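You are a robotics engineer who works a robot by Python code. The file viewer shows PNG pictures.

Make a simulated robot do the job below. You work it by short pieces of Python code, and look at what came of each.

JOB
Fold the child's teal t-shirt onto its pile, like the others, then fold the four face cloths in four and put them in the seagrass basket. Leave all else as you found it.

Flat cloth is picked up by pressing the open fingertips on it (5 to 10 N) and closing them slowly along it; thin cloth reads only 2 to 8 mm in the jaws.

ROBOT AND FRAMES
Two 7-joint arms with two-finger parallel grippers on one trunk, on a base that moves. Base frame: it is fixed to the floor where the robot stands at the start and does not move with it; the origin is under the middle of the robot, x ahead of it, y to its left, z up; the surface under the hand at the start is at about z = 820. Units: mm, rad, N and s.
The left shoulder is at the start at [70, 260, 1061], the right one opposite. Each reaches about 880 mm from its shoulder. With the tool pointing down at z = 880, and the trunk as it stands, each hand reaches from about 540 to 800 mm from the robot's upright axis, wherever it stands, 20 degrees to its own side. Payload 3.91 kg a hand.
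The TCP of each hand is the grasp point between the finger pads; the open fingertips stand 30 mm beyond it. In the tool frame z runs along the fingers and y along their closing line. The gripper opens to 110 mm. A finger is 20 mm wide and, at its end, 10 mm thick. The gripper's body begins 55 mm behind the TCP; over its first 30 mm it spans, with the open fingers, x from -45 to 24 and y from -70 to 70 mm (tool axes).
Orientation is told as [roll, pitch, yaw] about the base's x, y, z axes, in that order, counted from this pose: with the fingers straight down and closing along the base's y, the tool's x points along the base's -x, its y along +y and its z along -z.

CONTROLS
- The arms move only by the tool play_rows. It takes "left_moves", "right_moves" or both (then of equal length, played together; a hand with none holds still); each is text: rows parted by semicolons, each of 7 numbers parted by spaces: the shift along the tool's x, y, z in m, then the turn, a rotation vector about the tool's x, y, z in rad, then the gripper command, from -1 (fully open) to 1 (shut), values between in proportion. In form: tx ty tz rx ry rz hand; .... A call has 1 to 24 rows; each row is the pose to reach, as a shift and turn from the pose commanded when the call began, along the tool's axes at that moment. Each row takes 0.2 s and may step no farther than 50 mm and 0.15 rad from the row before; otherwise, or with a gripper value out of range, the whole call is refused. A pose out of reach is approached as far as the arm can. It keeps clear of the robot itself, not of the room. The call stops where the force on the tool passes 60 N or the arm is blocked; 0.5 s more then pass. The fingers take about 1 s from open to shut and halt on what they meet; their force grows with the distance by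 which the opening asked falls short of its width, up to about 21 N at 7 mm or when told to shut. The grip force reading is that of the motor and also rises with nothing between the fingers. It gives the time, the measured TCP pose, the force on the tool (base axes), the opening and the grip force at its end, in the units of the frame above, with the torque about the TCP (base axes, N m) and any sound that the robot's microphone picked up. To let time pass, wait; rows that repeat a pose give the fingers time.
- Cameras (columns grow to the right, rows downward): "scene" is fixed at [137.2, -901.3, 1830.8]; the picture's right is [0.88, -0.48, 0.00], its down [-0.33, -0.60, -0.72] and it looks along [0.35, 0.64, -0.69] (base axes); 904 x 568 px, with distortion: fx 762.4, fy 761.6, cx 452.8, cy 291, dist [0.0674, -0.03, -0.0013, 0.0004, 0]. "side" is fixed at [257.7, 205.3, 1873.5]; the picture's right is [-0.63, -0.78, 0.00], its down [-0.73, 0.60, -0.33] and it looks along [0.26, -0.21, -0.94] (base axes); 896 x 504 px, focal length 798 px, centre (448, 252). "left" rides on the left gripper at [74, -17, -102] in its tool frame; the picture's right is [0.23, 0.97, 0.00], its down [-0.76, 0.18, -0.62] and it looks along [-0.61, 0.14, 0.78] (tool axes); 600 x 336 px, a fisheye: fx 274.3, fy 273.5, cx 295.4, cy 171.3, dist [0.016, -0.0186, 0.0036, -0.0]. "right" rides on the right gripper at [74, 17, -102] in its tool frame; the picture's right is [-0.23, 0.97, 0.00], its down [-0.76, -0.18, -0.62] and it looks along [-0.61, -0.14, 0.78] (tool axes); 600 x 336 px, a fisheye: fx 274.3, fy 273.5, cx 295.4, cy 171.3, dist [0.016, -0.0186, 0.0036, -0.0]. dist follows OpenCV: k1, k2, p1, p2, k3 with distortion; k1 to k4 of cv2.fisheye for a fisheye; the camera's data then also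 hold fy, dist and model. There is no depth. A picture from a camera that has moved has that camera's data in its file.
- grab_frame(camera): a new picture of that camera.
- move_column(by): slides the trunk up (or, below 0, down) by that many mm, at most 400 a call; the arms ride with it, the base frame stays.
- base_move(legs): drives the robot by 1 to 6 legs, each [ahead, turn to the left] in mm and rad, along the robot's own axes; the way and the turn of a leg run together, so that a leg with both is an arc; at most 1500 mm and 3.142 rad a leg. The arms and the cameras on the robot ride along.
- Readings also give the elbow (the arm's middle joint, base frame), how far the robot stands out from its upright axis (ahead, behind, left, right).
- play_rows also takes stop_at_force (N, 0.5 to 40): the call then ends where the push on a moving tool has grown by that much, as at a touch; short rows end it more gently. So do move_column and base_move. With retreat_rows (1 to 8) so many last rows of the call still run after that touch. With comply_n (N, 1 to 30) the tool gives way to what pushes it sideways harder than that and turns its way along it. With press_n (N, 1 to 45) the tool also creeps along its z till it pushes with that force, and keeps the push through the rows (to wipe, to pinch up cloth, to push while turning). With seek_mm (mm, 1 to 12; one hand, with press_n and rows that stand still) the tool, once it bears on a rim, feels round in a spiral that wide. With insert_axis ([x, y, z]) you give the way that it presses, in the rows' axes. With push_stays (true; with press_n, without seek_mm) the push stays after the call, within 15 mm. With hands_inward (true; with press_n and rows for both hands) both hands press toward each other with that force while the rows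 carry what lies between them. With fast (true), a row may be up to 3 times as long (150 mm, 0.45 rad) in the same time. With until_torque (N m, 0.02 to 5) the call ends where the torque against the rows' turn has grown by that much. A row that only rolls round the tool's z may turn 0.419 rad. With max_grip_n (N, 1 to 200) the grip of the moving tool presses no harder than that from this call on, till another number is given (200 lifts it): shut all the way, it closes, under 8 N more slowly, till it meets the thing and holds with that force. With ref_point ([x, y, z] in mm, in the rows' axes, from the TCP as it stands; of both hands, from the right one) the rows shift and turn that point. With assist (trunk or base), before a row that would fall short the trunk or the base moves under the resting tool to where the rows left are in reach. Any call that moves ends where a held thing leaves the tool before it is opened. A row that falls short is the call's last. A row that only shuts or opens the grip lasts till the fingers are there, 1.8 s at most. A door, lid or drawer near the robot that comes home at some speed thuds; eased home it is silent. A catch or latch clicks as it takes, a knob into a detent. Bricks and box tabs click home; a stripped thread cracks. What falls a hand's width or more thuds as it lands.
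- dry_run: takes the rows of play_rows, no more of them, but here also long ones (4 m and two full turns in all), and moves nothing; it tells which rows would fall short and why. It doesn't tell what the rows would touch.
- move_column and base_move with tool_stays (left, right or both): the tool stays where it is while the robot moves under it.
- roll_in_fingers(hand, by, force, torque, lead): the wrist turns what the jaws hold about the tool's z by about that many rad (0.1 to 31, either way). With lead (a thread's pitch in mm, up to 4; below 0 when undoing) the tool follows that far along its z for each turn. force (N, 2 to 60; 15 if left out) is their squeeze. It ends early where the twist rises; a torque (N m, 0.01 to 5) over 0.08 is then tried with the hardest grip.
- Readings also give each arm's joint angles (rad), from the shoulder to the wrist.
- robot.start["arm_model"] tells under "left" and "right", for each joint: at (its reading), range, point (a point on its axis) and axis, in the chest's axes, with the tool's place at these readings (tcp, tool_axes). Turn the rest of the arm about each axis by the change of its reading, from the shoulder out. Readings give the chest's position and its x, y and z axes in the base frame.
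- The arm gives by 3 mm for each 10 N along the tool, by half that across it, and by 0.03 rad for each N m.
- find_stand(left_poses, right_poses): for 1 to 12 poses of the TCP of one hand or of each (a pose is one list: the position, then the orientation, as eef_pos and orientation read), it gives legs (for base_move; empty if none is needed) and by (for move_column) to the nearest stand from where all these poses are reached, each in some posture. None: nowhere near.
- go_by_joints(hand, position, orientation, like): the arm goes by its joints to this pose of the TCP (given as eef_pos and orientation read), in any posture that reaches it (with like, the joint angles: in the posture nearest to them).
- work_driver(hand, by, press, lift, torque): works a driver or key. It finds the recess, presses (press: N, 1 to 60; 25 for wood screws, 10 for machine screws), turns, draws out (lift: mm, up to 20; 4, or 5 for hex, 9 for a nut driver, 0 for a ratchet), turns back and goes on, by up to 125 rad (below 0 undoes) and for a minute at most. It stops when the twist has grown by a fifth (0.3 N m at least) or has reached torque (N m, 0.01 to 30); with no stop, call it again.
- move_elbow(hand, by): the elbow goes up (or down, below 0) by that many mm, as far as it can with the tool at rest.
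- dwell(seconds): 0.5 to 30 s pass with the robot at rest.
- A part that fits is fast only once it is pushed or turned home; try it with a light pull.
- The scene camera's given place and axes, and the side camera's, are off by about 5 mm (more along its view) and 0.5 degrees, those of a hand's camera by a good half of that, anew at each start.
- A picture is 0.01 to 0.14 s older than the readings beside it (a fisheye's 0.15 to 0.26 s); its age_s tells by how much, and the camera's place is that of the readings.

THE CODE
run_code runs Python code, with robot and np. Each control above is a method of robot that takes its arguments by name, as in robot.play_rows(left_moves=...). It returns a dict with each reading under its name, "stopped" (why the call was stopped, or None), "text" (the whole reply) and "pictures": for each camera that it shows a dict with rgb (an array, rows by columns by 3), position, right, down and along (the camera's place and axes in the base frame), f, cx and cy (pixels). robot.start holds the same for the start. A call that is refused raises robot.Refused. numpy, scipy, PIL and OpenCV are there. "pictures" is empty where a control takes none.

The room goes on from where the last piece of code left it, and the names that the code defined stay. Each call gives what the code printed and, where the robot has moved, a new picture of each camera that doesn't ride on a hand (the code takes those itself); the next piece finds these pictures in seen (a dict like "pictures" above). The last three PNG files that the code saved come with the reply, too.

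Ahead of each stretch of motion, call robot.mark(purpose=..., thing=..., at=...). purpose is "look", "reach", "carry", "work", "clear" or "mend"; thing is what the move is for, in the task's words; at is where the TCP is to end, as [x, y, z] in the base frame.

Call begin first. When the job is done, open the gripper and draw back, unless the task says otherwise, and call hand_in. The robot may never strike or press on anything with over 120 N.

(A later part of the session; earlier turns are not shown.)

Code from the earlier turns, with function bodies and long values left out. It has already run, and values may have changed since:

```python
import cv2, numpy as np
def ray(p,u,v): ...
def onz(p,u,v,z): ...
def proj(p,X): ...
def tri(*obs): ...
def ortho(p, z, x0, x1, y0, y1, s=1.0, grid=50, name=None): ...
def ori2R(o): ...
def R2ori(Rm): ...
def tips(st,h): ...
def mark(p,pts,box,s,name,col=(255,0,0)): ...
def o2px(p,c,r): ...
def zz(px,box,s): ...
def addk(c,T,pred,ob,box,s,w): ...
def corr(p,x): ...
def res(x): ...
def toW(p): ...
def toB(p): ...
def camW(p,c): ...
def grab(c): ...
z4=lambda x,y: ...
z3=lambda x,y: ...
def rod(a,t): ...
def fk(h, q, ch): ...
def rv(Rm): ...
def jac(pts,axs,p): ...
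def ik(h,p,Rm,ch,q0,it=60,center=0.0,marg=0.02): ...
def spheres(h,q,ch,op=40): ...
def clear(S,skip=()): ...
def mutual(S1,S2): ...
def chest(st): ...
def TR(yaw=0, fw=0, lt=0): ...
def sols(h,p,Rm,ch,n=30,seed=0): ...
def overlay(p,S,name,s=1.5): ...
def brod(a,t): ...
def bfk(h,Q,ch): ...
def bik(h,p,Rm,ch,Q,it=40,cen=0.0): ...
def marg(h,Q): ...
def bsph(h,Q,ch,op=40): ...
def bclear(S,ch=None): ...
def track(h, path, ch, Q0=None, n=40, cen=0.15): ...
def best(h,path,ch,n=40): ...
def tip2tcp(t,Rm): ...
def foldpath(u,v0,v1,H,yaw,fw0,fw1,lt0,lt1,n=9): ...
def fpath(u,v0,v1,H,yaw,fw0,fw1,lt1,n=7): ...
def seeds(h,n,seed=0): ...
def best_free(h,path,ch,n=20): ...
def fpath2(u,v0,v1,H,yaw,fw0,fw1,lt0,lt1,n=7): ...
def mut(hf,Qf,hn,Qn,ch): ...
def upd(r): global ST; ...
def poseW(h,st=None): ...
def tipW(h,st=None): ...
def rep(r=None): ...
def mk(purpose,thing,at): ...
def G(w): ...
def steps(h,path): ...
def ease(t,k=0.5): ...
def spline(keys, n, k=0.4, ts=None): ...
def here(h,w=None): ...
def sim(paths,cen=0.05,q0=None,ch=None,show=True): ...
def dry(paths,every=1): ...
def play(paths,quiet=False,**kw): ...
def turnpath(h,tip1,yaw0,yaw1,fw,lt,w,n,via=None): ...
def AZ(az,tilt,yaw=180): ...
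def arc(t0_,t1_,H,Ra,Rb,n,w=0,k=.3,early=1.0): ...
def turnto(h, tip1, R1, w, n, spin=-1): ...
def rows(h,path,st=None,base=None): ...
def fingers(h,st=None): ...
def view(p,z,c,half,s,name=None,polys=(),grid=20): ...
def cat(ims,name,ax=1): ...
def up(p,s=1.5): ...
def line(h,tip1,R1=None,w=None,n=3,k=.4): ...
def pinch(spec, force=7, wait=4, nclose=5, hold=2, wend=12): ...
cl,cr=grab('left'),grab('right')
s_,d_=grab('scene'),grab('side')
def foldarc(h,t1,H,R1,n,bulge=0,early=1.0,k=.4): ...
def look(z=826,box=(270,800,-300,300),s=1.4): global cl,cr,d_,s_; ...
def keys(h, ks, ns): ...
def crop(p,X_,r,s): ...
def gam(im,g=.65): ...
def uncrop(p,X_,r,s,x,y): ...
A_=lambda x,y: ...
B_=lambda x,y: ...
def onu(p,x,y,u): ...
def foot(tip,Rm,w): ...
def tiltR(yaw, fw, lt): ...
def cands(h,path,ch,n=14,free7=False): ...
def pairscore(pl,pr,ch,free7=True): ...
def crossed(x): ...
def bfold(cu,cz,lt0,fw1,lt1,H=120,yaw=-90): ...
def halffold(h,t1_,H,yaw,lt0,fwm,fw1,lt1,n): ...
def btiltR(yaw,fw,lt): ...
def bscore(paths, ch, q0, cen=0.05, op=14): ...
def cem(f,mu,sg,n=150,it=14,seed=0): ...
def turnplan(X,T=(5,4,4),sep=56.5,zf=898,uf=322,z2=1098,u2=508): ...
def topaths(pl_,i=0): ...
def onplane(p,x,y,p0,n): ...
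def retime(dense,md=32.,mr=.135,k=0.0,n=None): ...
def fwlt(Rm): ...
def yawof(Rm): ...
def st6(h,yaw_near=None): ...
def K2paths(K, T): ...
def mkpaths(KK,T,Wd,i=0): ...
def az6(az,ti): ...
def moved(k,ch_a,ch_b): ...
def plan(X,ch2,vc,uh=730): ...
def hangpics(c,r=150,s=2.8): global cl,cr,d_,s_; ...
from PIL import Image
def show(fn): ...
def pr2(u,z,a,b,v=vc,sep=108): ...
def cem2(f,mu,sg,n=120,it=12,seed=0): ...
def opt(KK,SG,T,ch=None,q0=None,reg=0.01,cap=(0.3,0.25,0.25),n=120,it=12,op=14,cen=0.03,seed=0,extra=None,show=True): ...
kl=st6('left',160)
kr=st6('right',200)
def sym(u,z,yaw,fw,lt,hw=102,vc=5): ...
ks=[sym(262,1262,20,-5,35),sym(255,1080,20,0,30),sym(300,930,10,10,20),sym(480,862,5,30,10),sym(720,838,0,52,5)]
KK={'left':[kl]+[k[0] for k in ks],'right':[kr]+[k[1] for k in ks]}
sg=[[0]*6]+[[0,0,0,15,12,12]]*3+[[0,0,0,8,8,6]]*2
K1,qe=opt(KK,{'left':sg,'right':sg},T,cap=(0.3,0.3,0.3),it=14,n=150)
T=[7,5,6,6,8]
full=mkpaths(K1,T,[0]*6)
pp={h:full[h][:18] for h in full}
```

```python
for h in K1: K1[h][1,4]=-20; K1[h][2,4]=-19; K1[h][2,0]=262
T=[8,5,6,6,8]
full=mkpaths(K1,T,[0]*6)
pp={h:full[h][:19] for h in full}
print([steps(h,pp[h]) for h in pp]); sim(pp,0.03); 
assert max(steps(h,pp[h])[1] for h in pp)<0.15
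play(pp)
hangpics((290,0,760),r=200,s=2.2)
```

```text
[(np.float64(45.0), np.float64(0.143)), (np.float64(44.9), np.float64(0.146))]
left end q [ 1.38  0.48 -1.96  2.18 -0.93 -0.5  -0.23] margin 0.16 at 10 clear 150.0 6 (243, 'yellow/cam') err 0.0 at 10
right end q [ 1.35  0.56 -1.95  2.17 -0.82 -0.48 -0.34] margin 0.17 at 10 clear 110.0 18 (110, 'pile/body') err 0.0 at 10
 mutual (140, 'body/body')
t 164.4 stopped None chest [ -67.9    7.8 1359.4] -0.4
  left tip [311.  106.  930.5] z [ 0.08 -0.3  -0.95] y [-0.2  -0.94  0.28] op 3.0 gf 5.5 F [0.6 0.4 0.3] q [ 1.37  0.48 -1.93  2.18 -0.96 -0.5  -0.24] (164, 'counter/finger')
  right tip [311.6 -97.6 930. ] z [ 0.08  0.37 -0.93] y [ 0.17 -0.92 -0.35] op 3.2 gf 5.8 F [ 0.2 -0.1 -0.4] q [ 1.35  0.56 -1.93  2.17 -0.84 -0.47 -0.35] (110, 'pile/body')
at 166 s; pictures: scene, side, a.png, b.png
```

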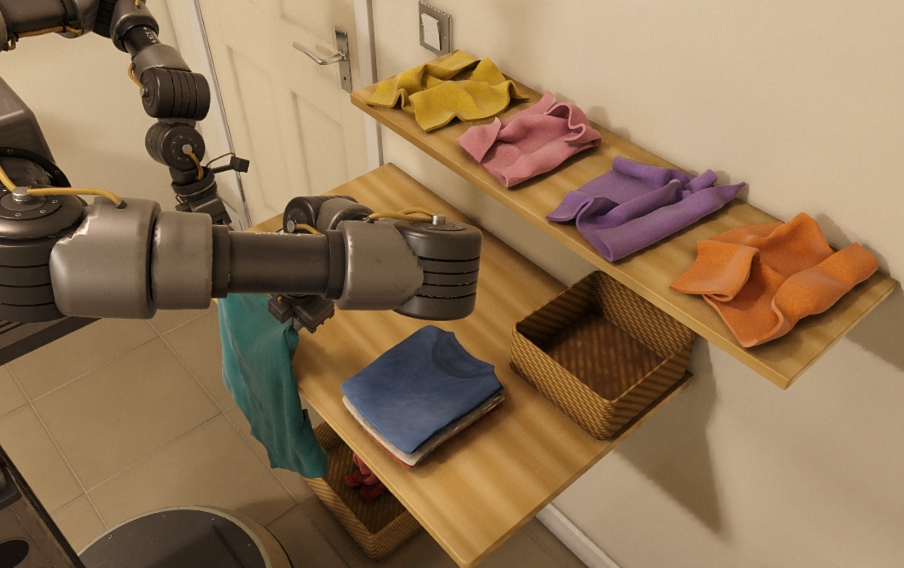

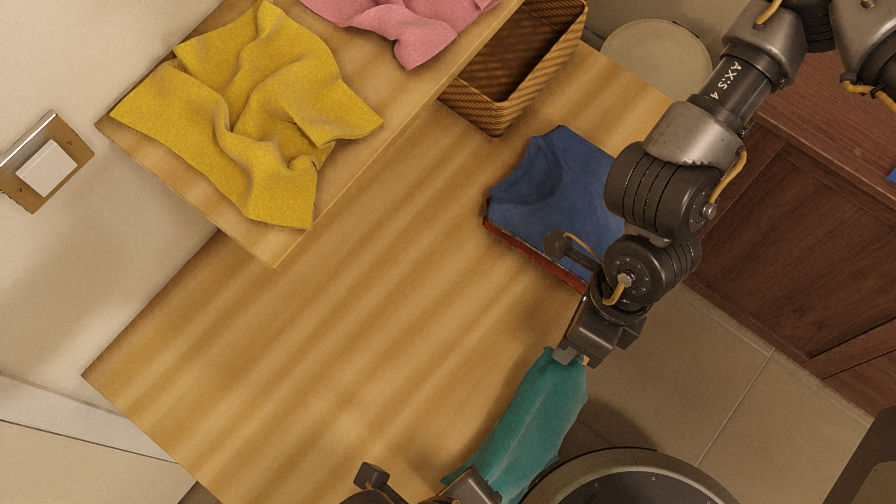

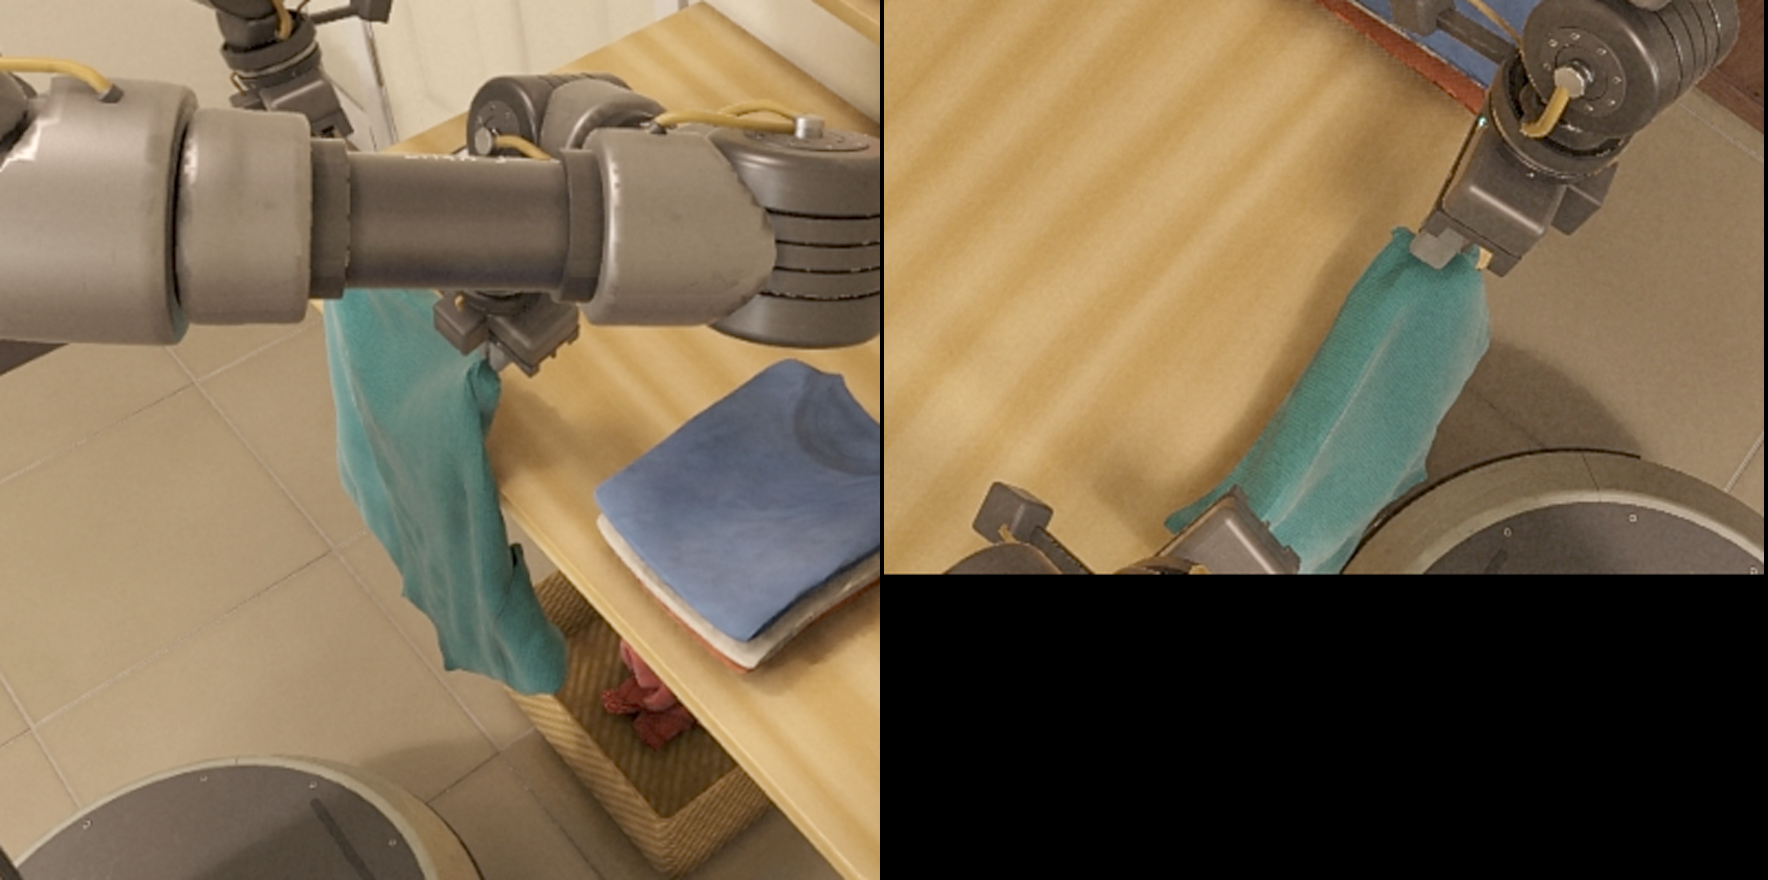

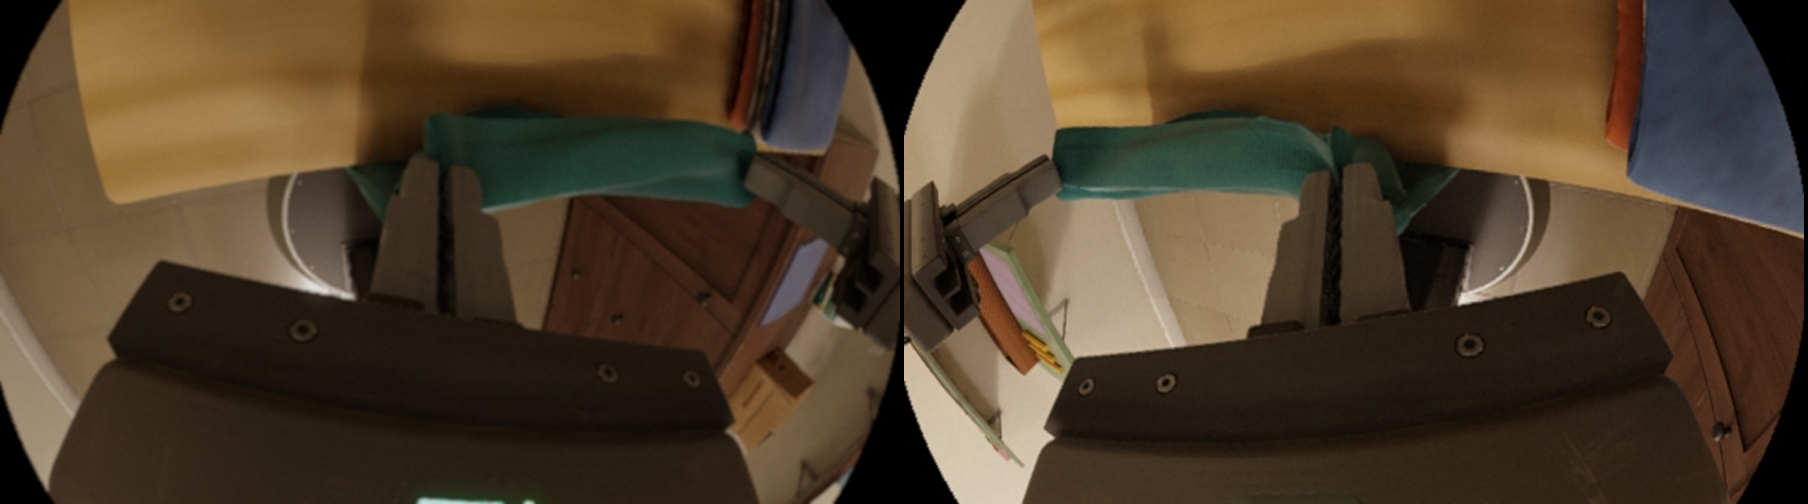

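```python
KK={h:np.array([st6(h,K1[h][3,3]),K1[h][4],K1[h][5]]) for h in K1}
for h in KK: KK[h][2,0]=640; KK[h][2,2]=845; KK[h][2,4]=44
pp=mkpaths(KK,[8,8],[0]*3); print([steps(h,pp[h]) for h in pp]); sim(pp,0.03)
mk('mend','teal t-shirt',(620,109,866))
play(pp)
look(z=828,box=(200,800,-300,300),s=1.4)
```

```text
[(np.float64(22.8), np.float64(0.072)), (np.float64(23.2), np.float64(0.053))]
left end q [ 1.2   0.17 -2.06  1.09 -0.34 -0.65 -0.81] margin 0.39 at 0 clear 57.0 15 (57, 'counter/body') err 0.0 at 2
right end q [ 1.19  0.18 -2.03  1.08 -0.33 -0.64 -0.84] margin 0.41 at 0 clear 34.0 13 (34, 'pile/body') err 0.0 at 0
 mutual (75, 'body/body')
t 170.6 stopped None chest [ -68.1    7.8 1360.5] -0.4
  left tip [639.2 107.9 844.7] z [ 0.69 -0.07 -0.72] y [-0.03 -1.    0.07] op 2.9 gf 5.9 F [0.  0.1 0.1] q [ 1.21  0.17 -2.08  1.09 -0.34 -0.64 -0.79] (57, 'counter/body')
  right tip [640.2 -98.5 845.5] z [ 0.69  0.07 -0.72] y [ 0.02 -1.   -0.08] op 3.1 gf 6.3 F [-0.5 -0.3 -0.1] q [ 1.2   0.18 -2.05  1.08 -0.33 -0.63 -0.82] (39, 'pile/body')
at 171 s; pictures: scene, side, a.png, b.png
```

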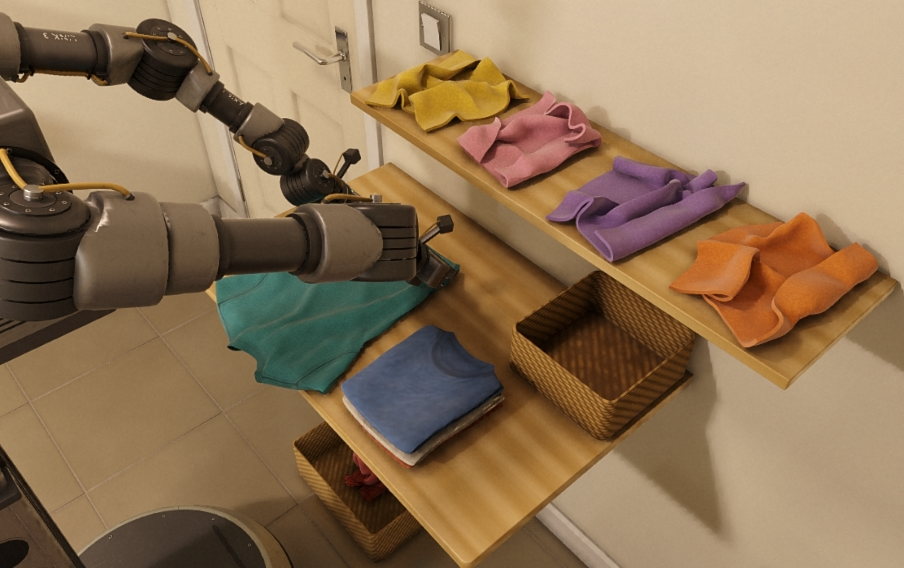

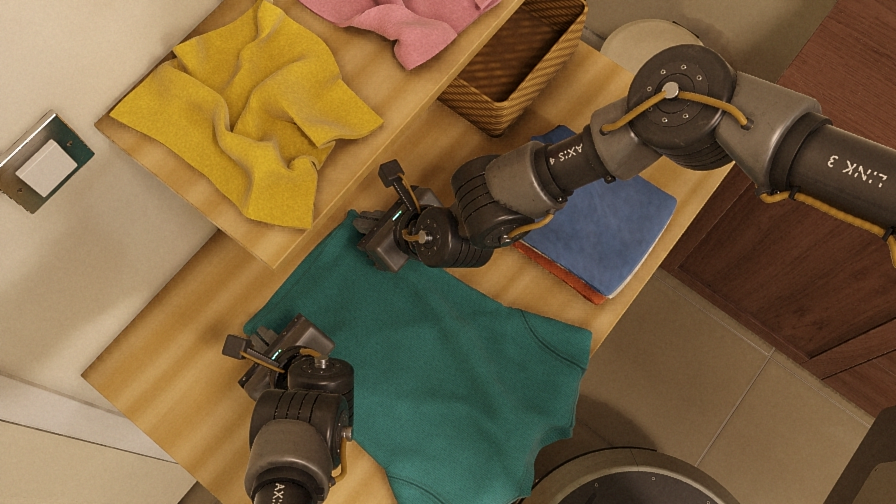

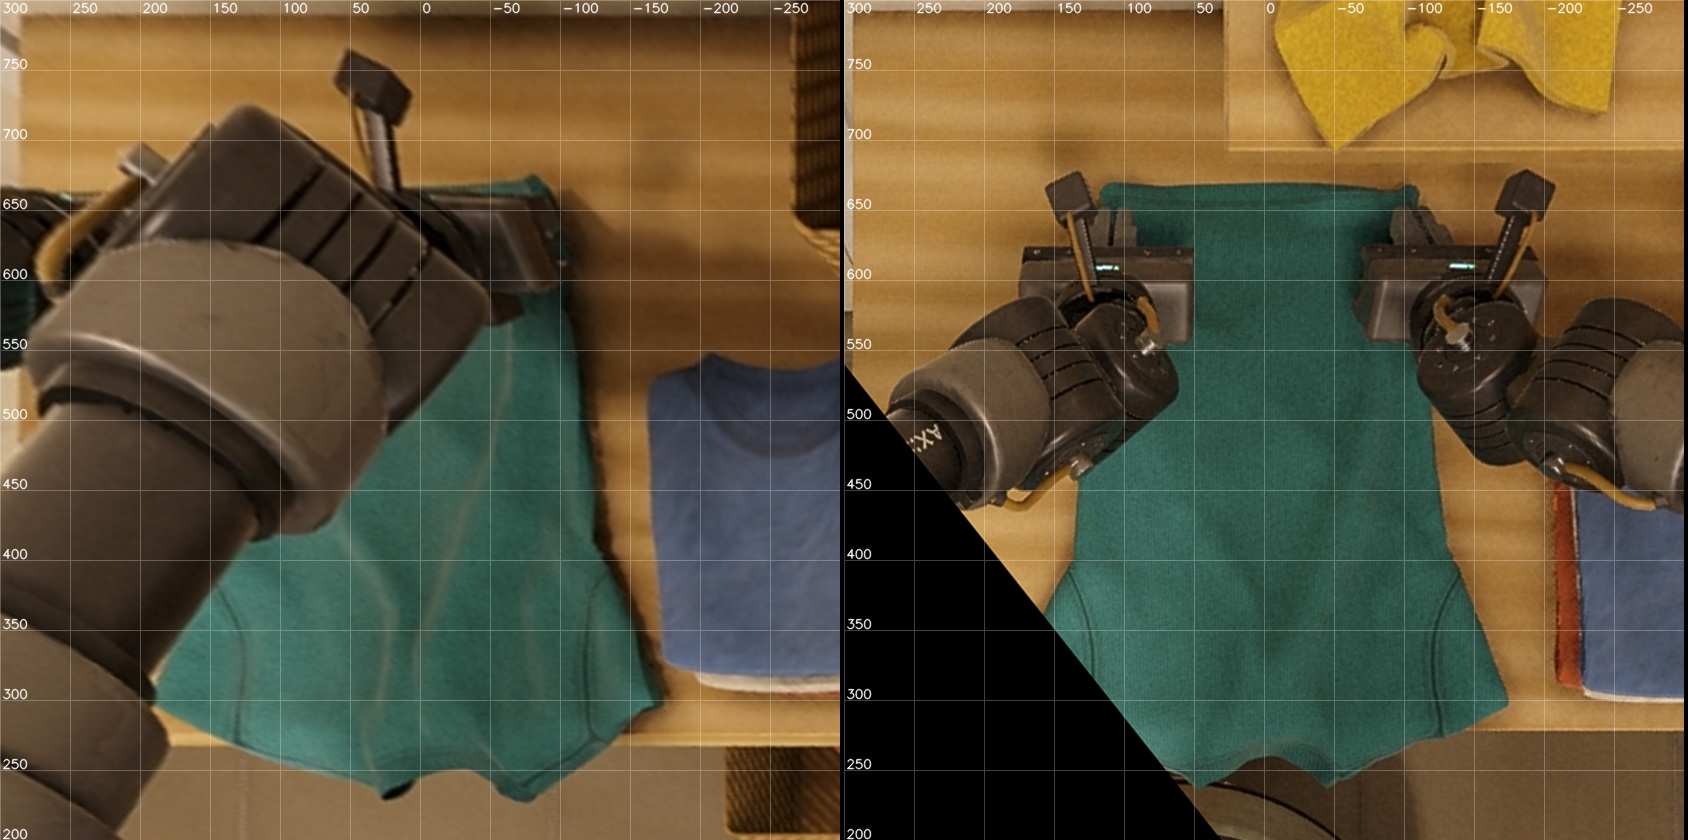

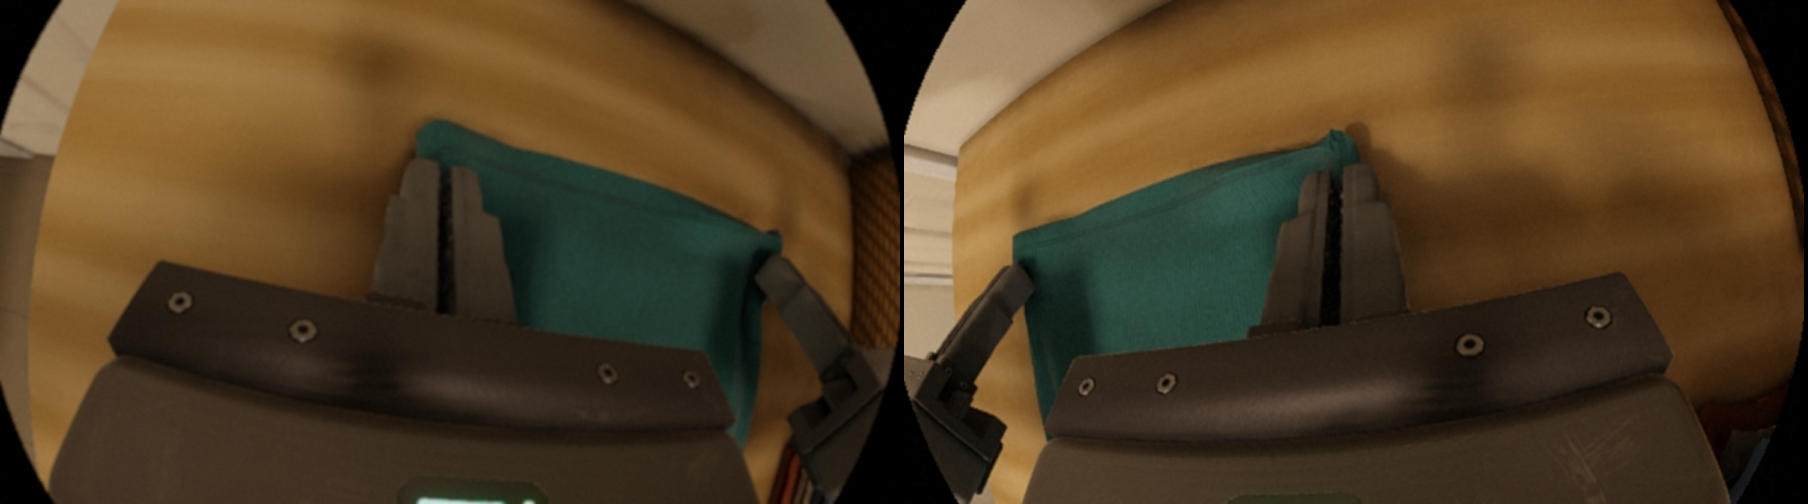

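```python
ks=[sym(600,925,3,38,8),sym(495,962,6,24,12),sym(400,915,8,8,14),sym(372,856,8,0,14)]
KK={'left':np.array([st6('left',180)]+[k[0] for k in ks]),'right':np.array([st6('right',180)]+[k[1] for k in ks])}
pp=mkpaths(KK,[4,4,4,3],[0]*5); print([steps(h,pp[h]) for h in pp]); sim(pp,0.03)
mk('mend','teal t-shirt hem',(372,114,885))
play(pp)
look(z=840,box=(200,700,-250,250),s=1.7)
```

```text
[(np.float64(29.9), np.float64(0.075)), (np.float64(29.8), np.float64(0.075))]
left end q [ 1.25  0.42 -1.91  1.74 -0.91 -0.29 -0.49] margin 0.48 at 9 clear 63.0 3 (63, 'shelf/w6') err 0.0 at 8
right end q [ 1.24  0.42 -1.89  1.73 -0.92 -0.29 -0.51] margin 0.47 at 9 clear 25.0 6 (25, 'shelf/cam') err 0.0 at 8
 mutual (79, 'body/body')
t 174.3 stopped None chest [ -68.3    7.6 1359.3] -0.4
  left tip [371.  106.2 854.9] z [-0.   -0.24 -0.97] y [-0.13 -0.96  0.24] op 2.9 gf 5.3 F [0.7 0.2 0.6] q [ 1.26  0.41 -1.92  1.74 -0.91 -0.29 -0.47] (90, 'counter/finger')
  right tip [371.7 -96.9 855.4] z [ 0.01  0.24 -0.97] y [ 0.14 -0.96 -0.24] op 3.1 gf 6.0 F [0.2 0.1 0.1] q [ 1.25  0.41 -1.91  1.74 -0.91 -0.29 -0.49] (52, 'pile/body')
at 174 s; pictures: scene, side, a.png, b.png
```

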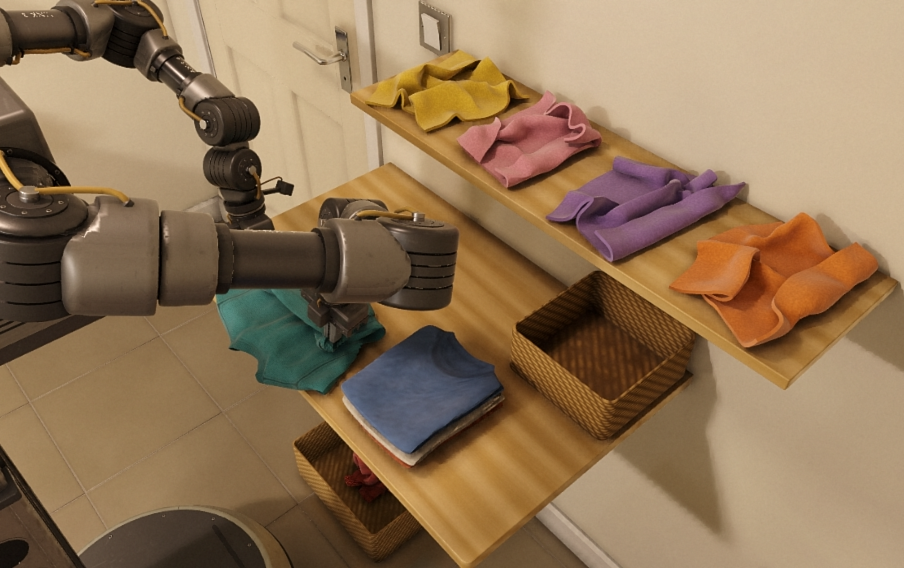

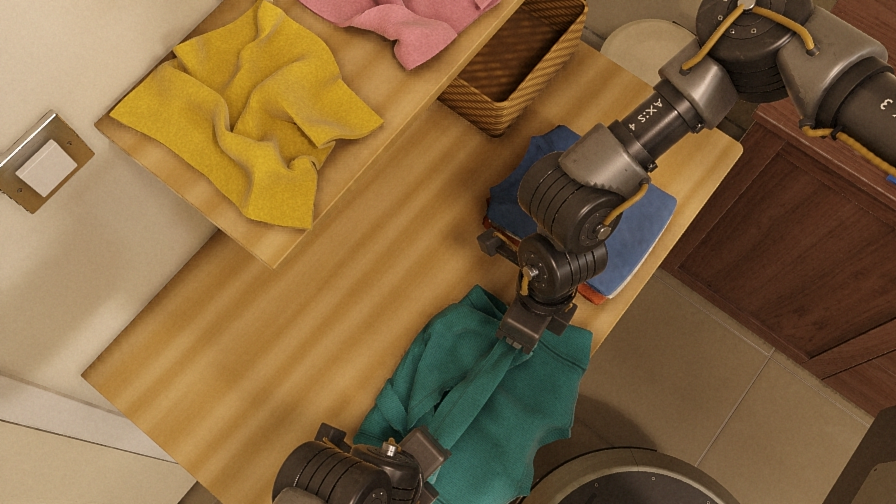

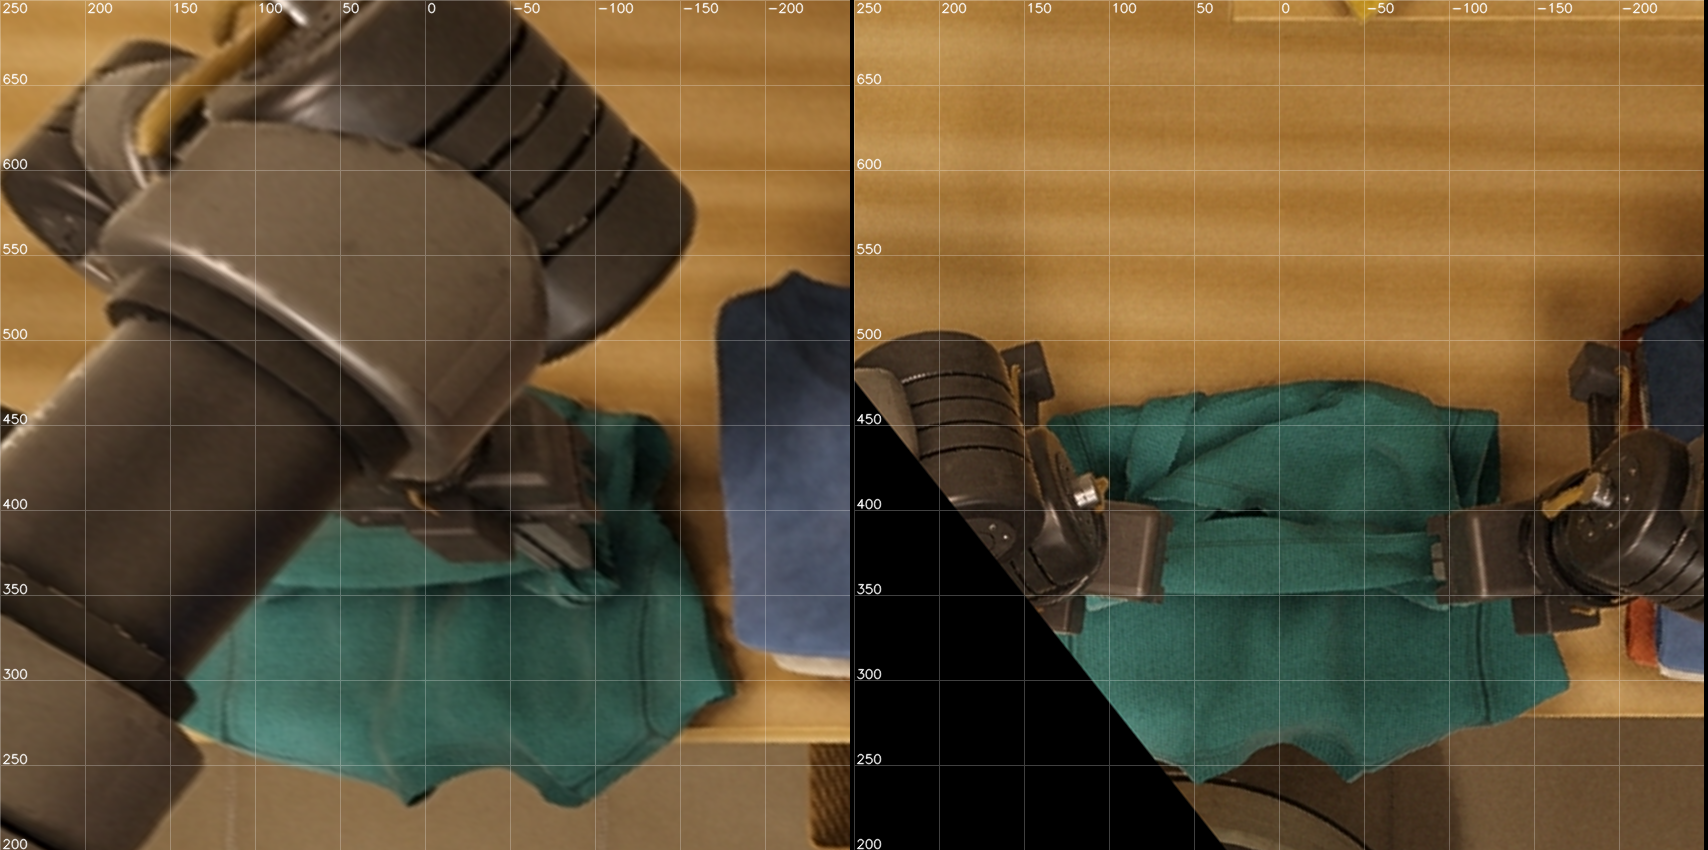

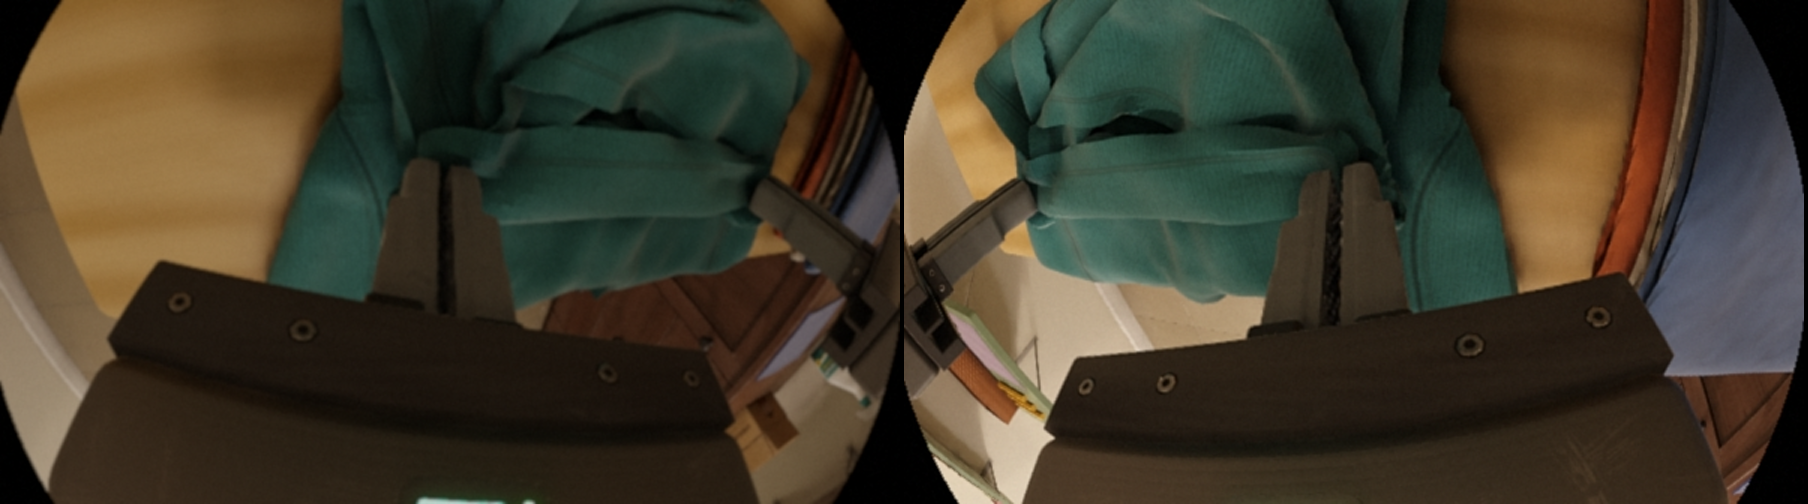

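```python
Image.fromarray(np.vstack([cv2.resize(gam(cl['rgb'][0:170,190:560],0.5),None,fx=4,fy=4,interpolation=cv2.INTER_CUBIC),cv2.resize(gam(cr['rgb'][0:170,30:400],0.5),None,fx=4,fy=4,interpolation=cv2.INTER_CUBIC)])).save('a.png')
Image.fromarray(gam(d_['rgb'][270:480,340:560],0.55)).resize((1320,1260),Image.LANCZOS).save('b.png')
```

```text
at 174 s; pictures: a.png, b.png
```

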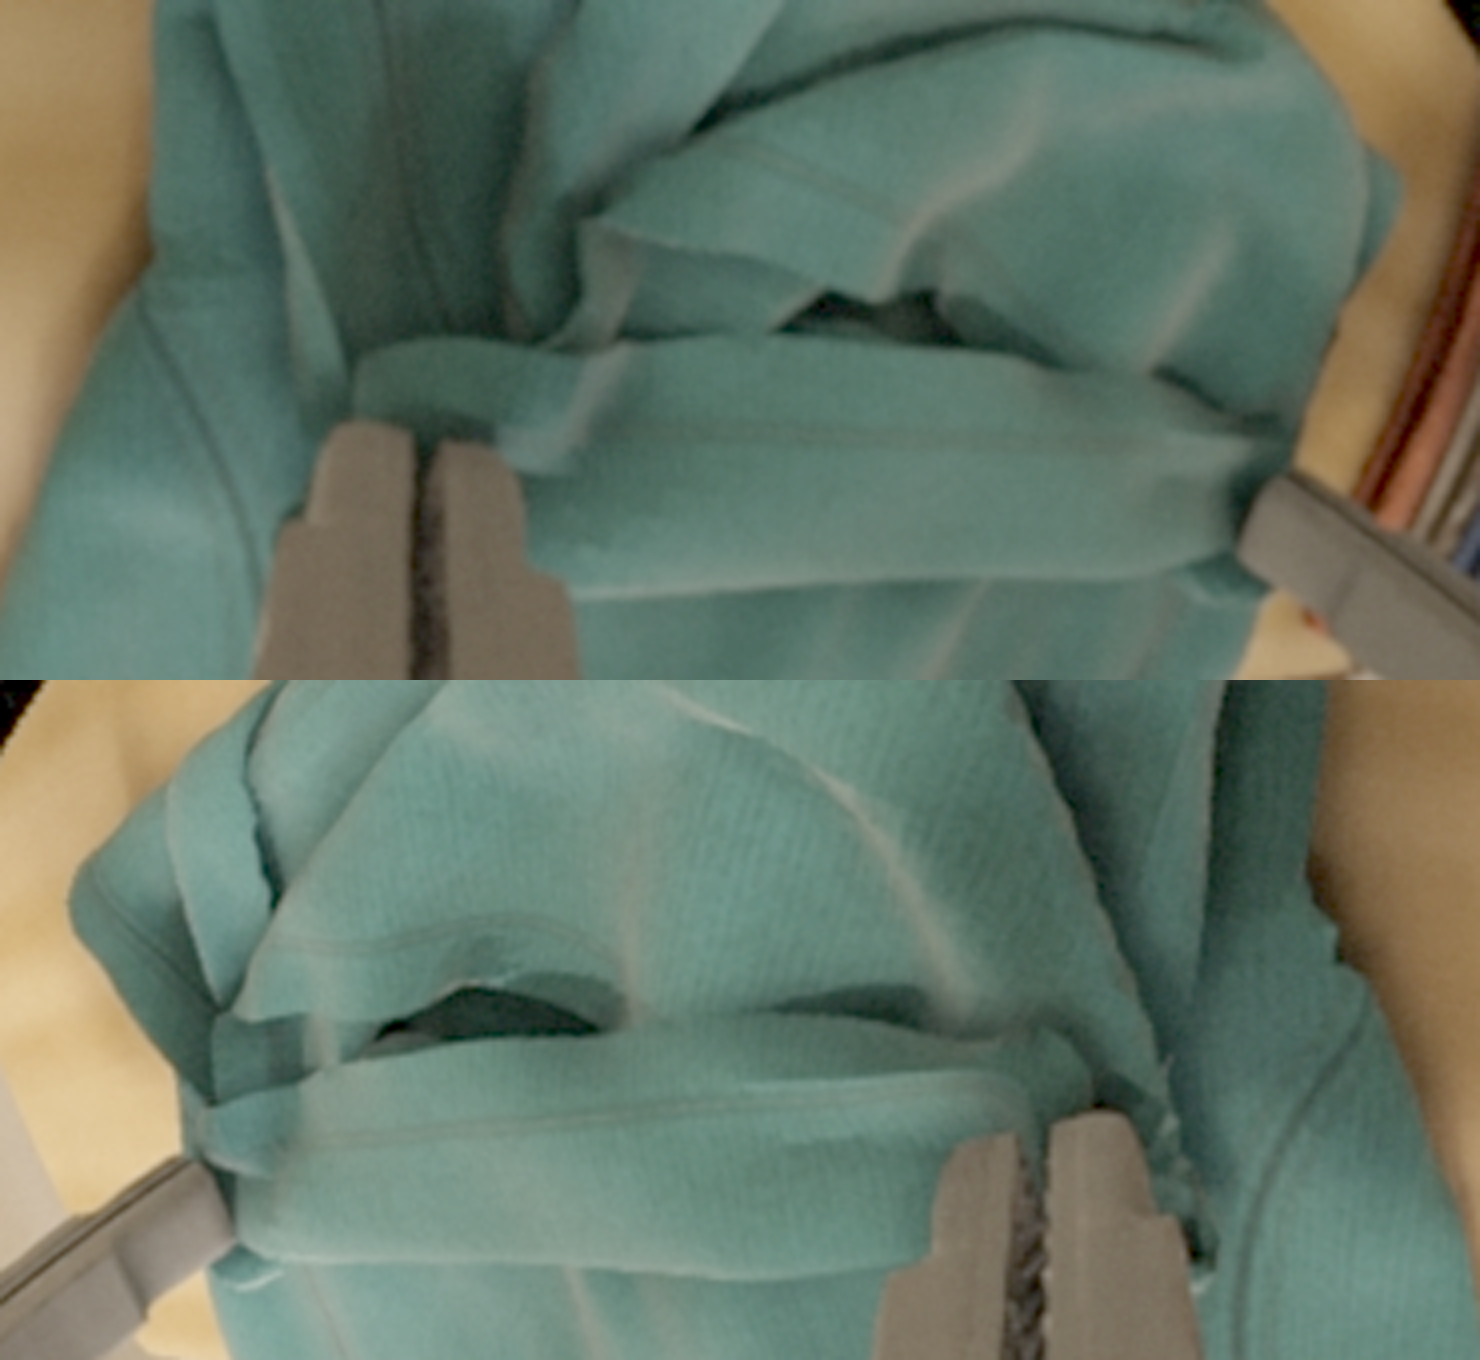

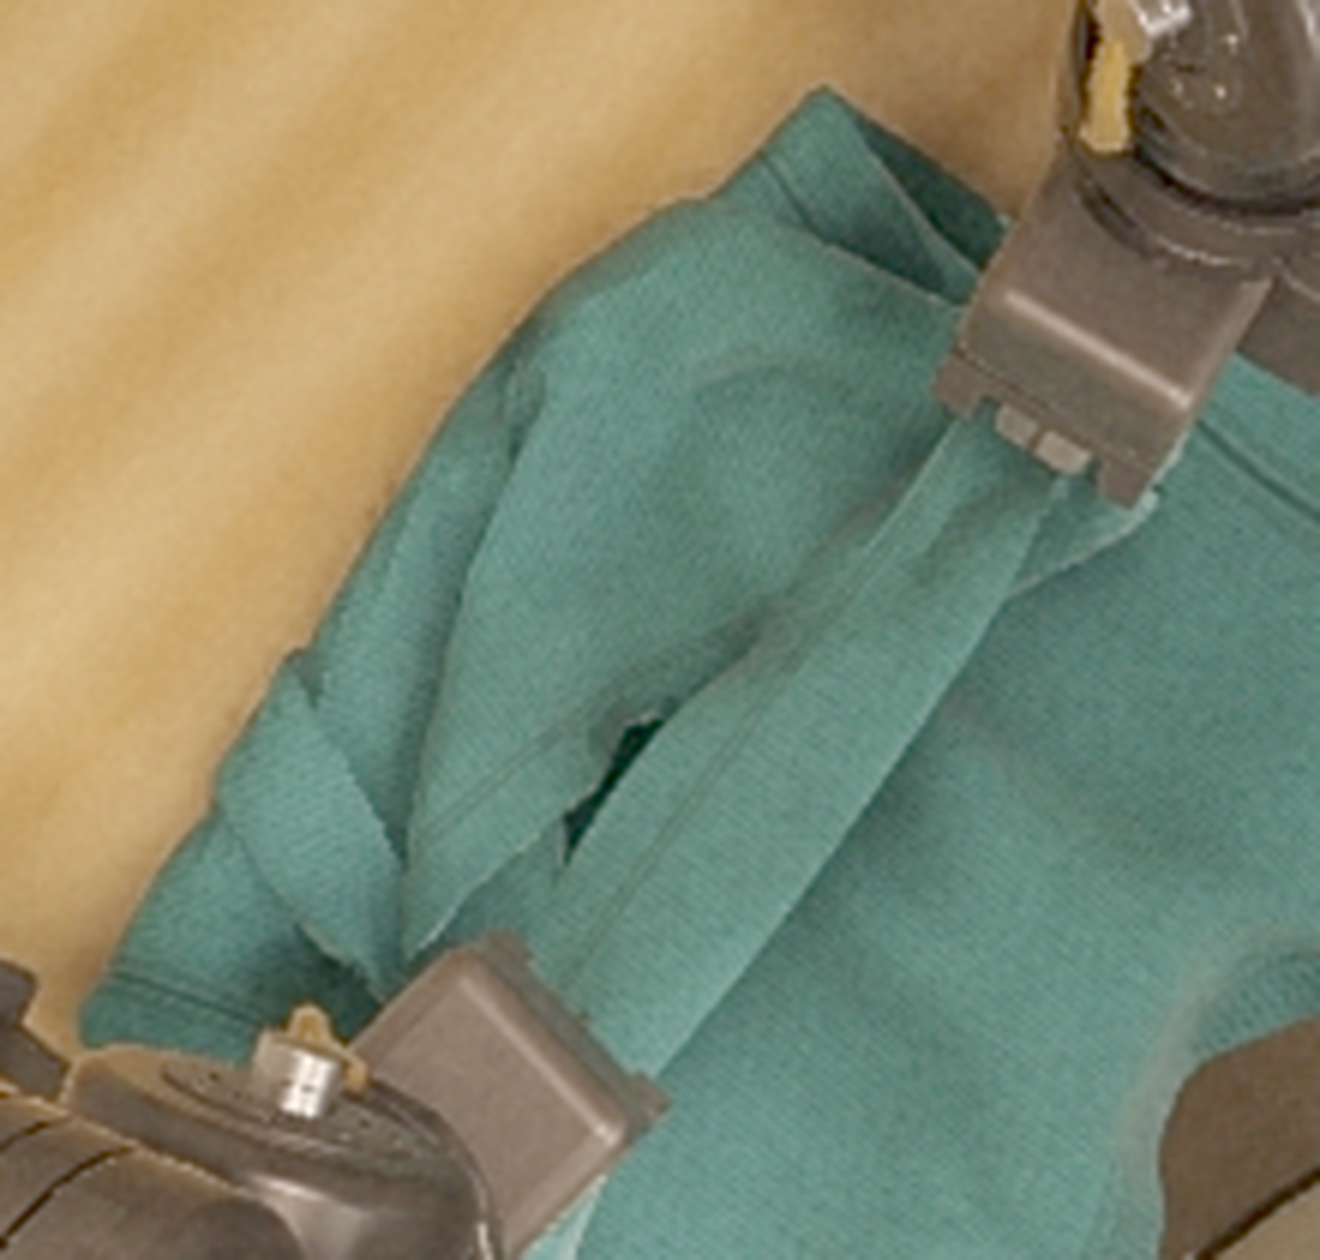

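```python
kl=st6('left',172); kr=st6('right',188)
KK={'left':np.array([kl,[372,108,864,172,0,-14],[352,125,900,166,0,-8],[300,152,885,156,0,0]],float),
    'right':np.array([kr,[372,-99,864,188,0,14],[352,-116,900,196,0,8],[300,-143,885,206,0,0]],float)}
pp=mkpaths(KK,[2,3,4],[0,24,32,32])
for h in pp: pp[h]=[(t,R,max(w,24)) for t,R,w in pp[h]]
print([steps(h,pp[h]) for h in pp]); sim(pp,0.03)
mk('mend','teal t-shirt shoulders',(300,152,915))
play(pp)
look(z=828,box=(200,700,-250,250),s=1.7)
cat([gam(np.array(view(cl,828,(310,150),70,6)),0.55),gam(np.array(view(cr,828,(310,-140),70,6)),0.55)],'c.png')
```

```text
[(np.float64(19.1), np.float64(0.061)), (np.float64(19.1), np.float64(0.071))]
left end q [ 1.37  0.32 -2.05  2.04 -1.16 -0.4  -0.31] margin 0.31 at 8 clear 103.0 0 (88, 'counter/finger') err 0.0 at 8
right end q [ 1.38  0.33 -2.05  2.03 -1.16 -0.4  -0.37] margin 0.31 at 8 clear 55.0 0 (55, 'pile/body') err 0.0 at 8
 mutual (117, 'body/body')
t 176.7 stopped None chest [ -67.7    7.8 1360.4] -0.4
  left tip [301.1 151.6 885.1] z [ 0.  0. -1.] y [-0.41 -0.91 -0.  ] op 32.0 gf 0.1 F [0.4 0.3 0.3] q [ 1.36  0.33 -2.03  2.04 -1.17 -0.41 -0.32] (123, 'counter/finger')
  right tip [ 300.4 -142.8  884.7] z [-0.    0.01 -1.  ] y [ 0.44 -0.9  -0.01] op 32.8 gf 0.1 F [-0.  -0.2  0.2] q [ 1.35  0.35 -2.01  2.03 -1.18 -0.41 -0.38] (78, 'pile/finger')
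at 177 s; pictures: scene, side, a.png, b.png, c.png
```

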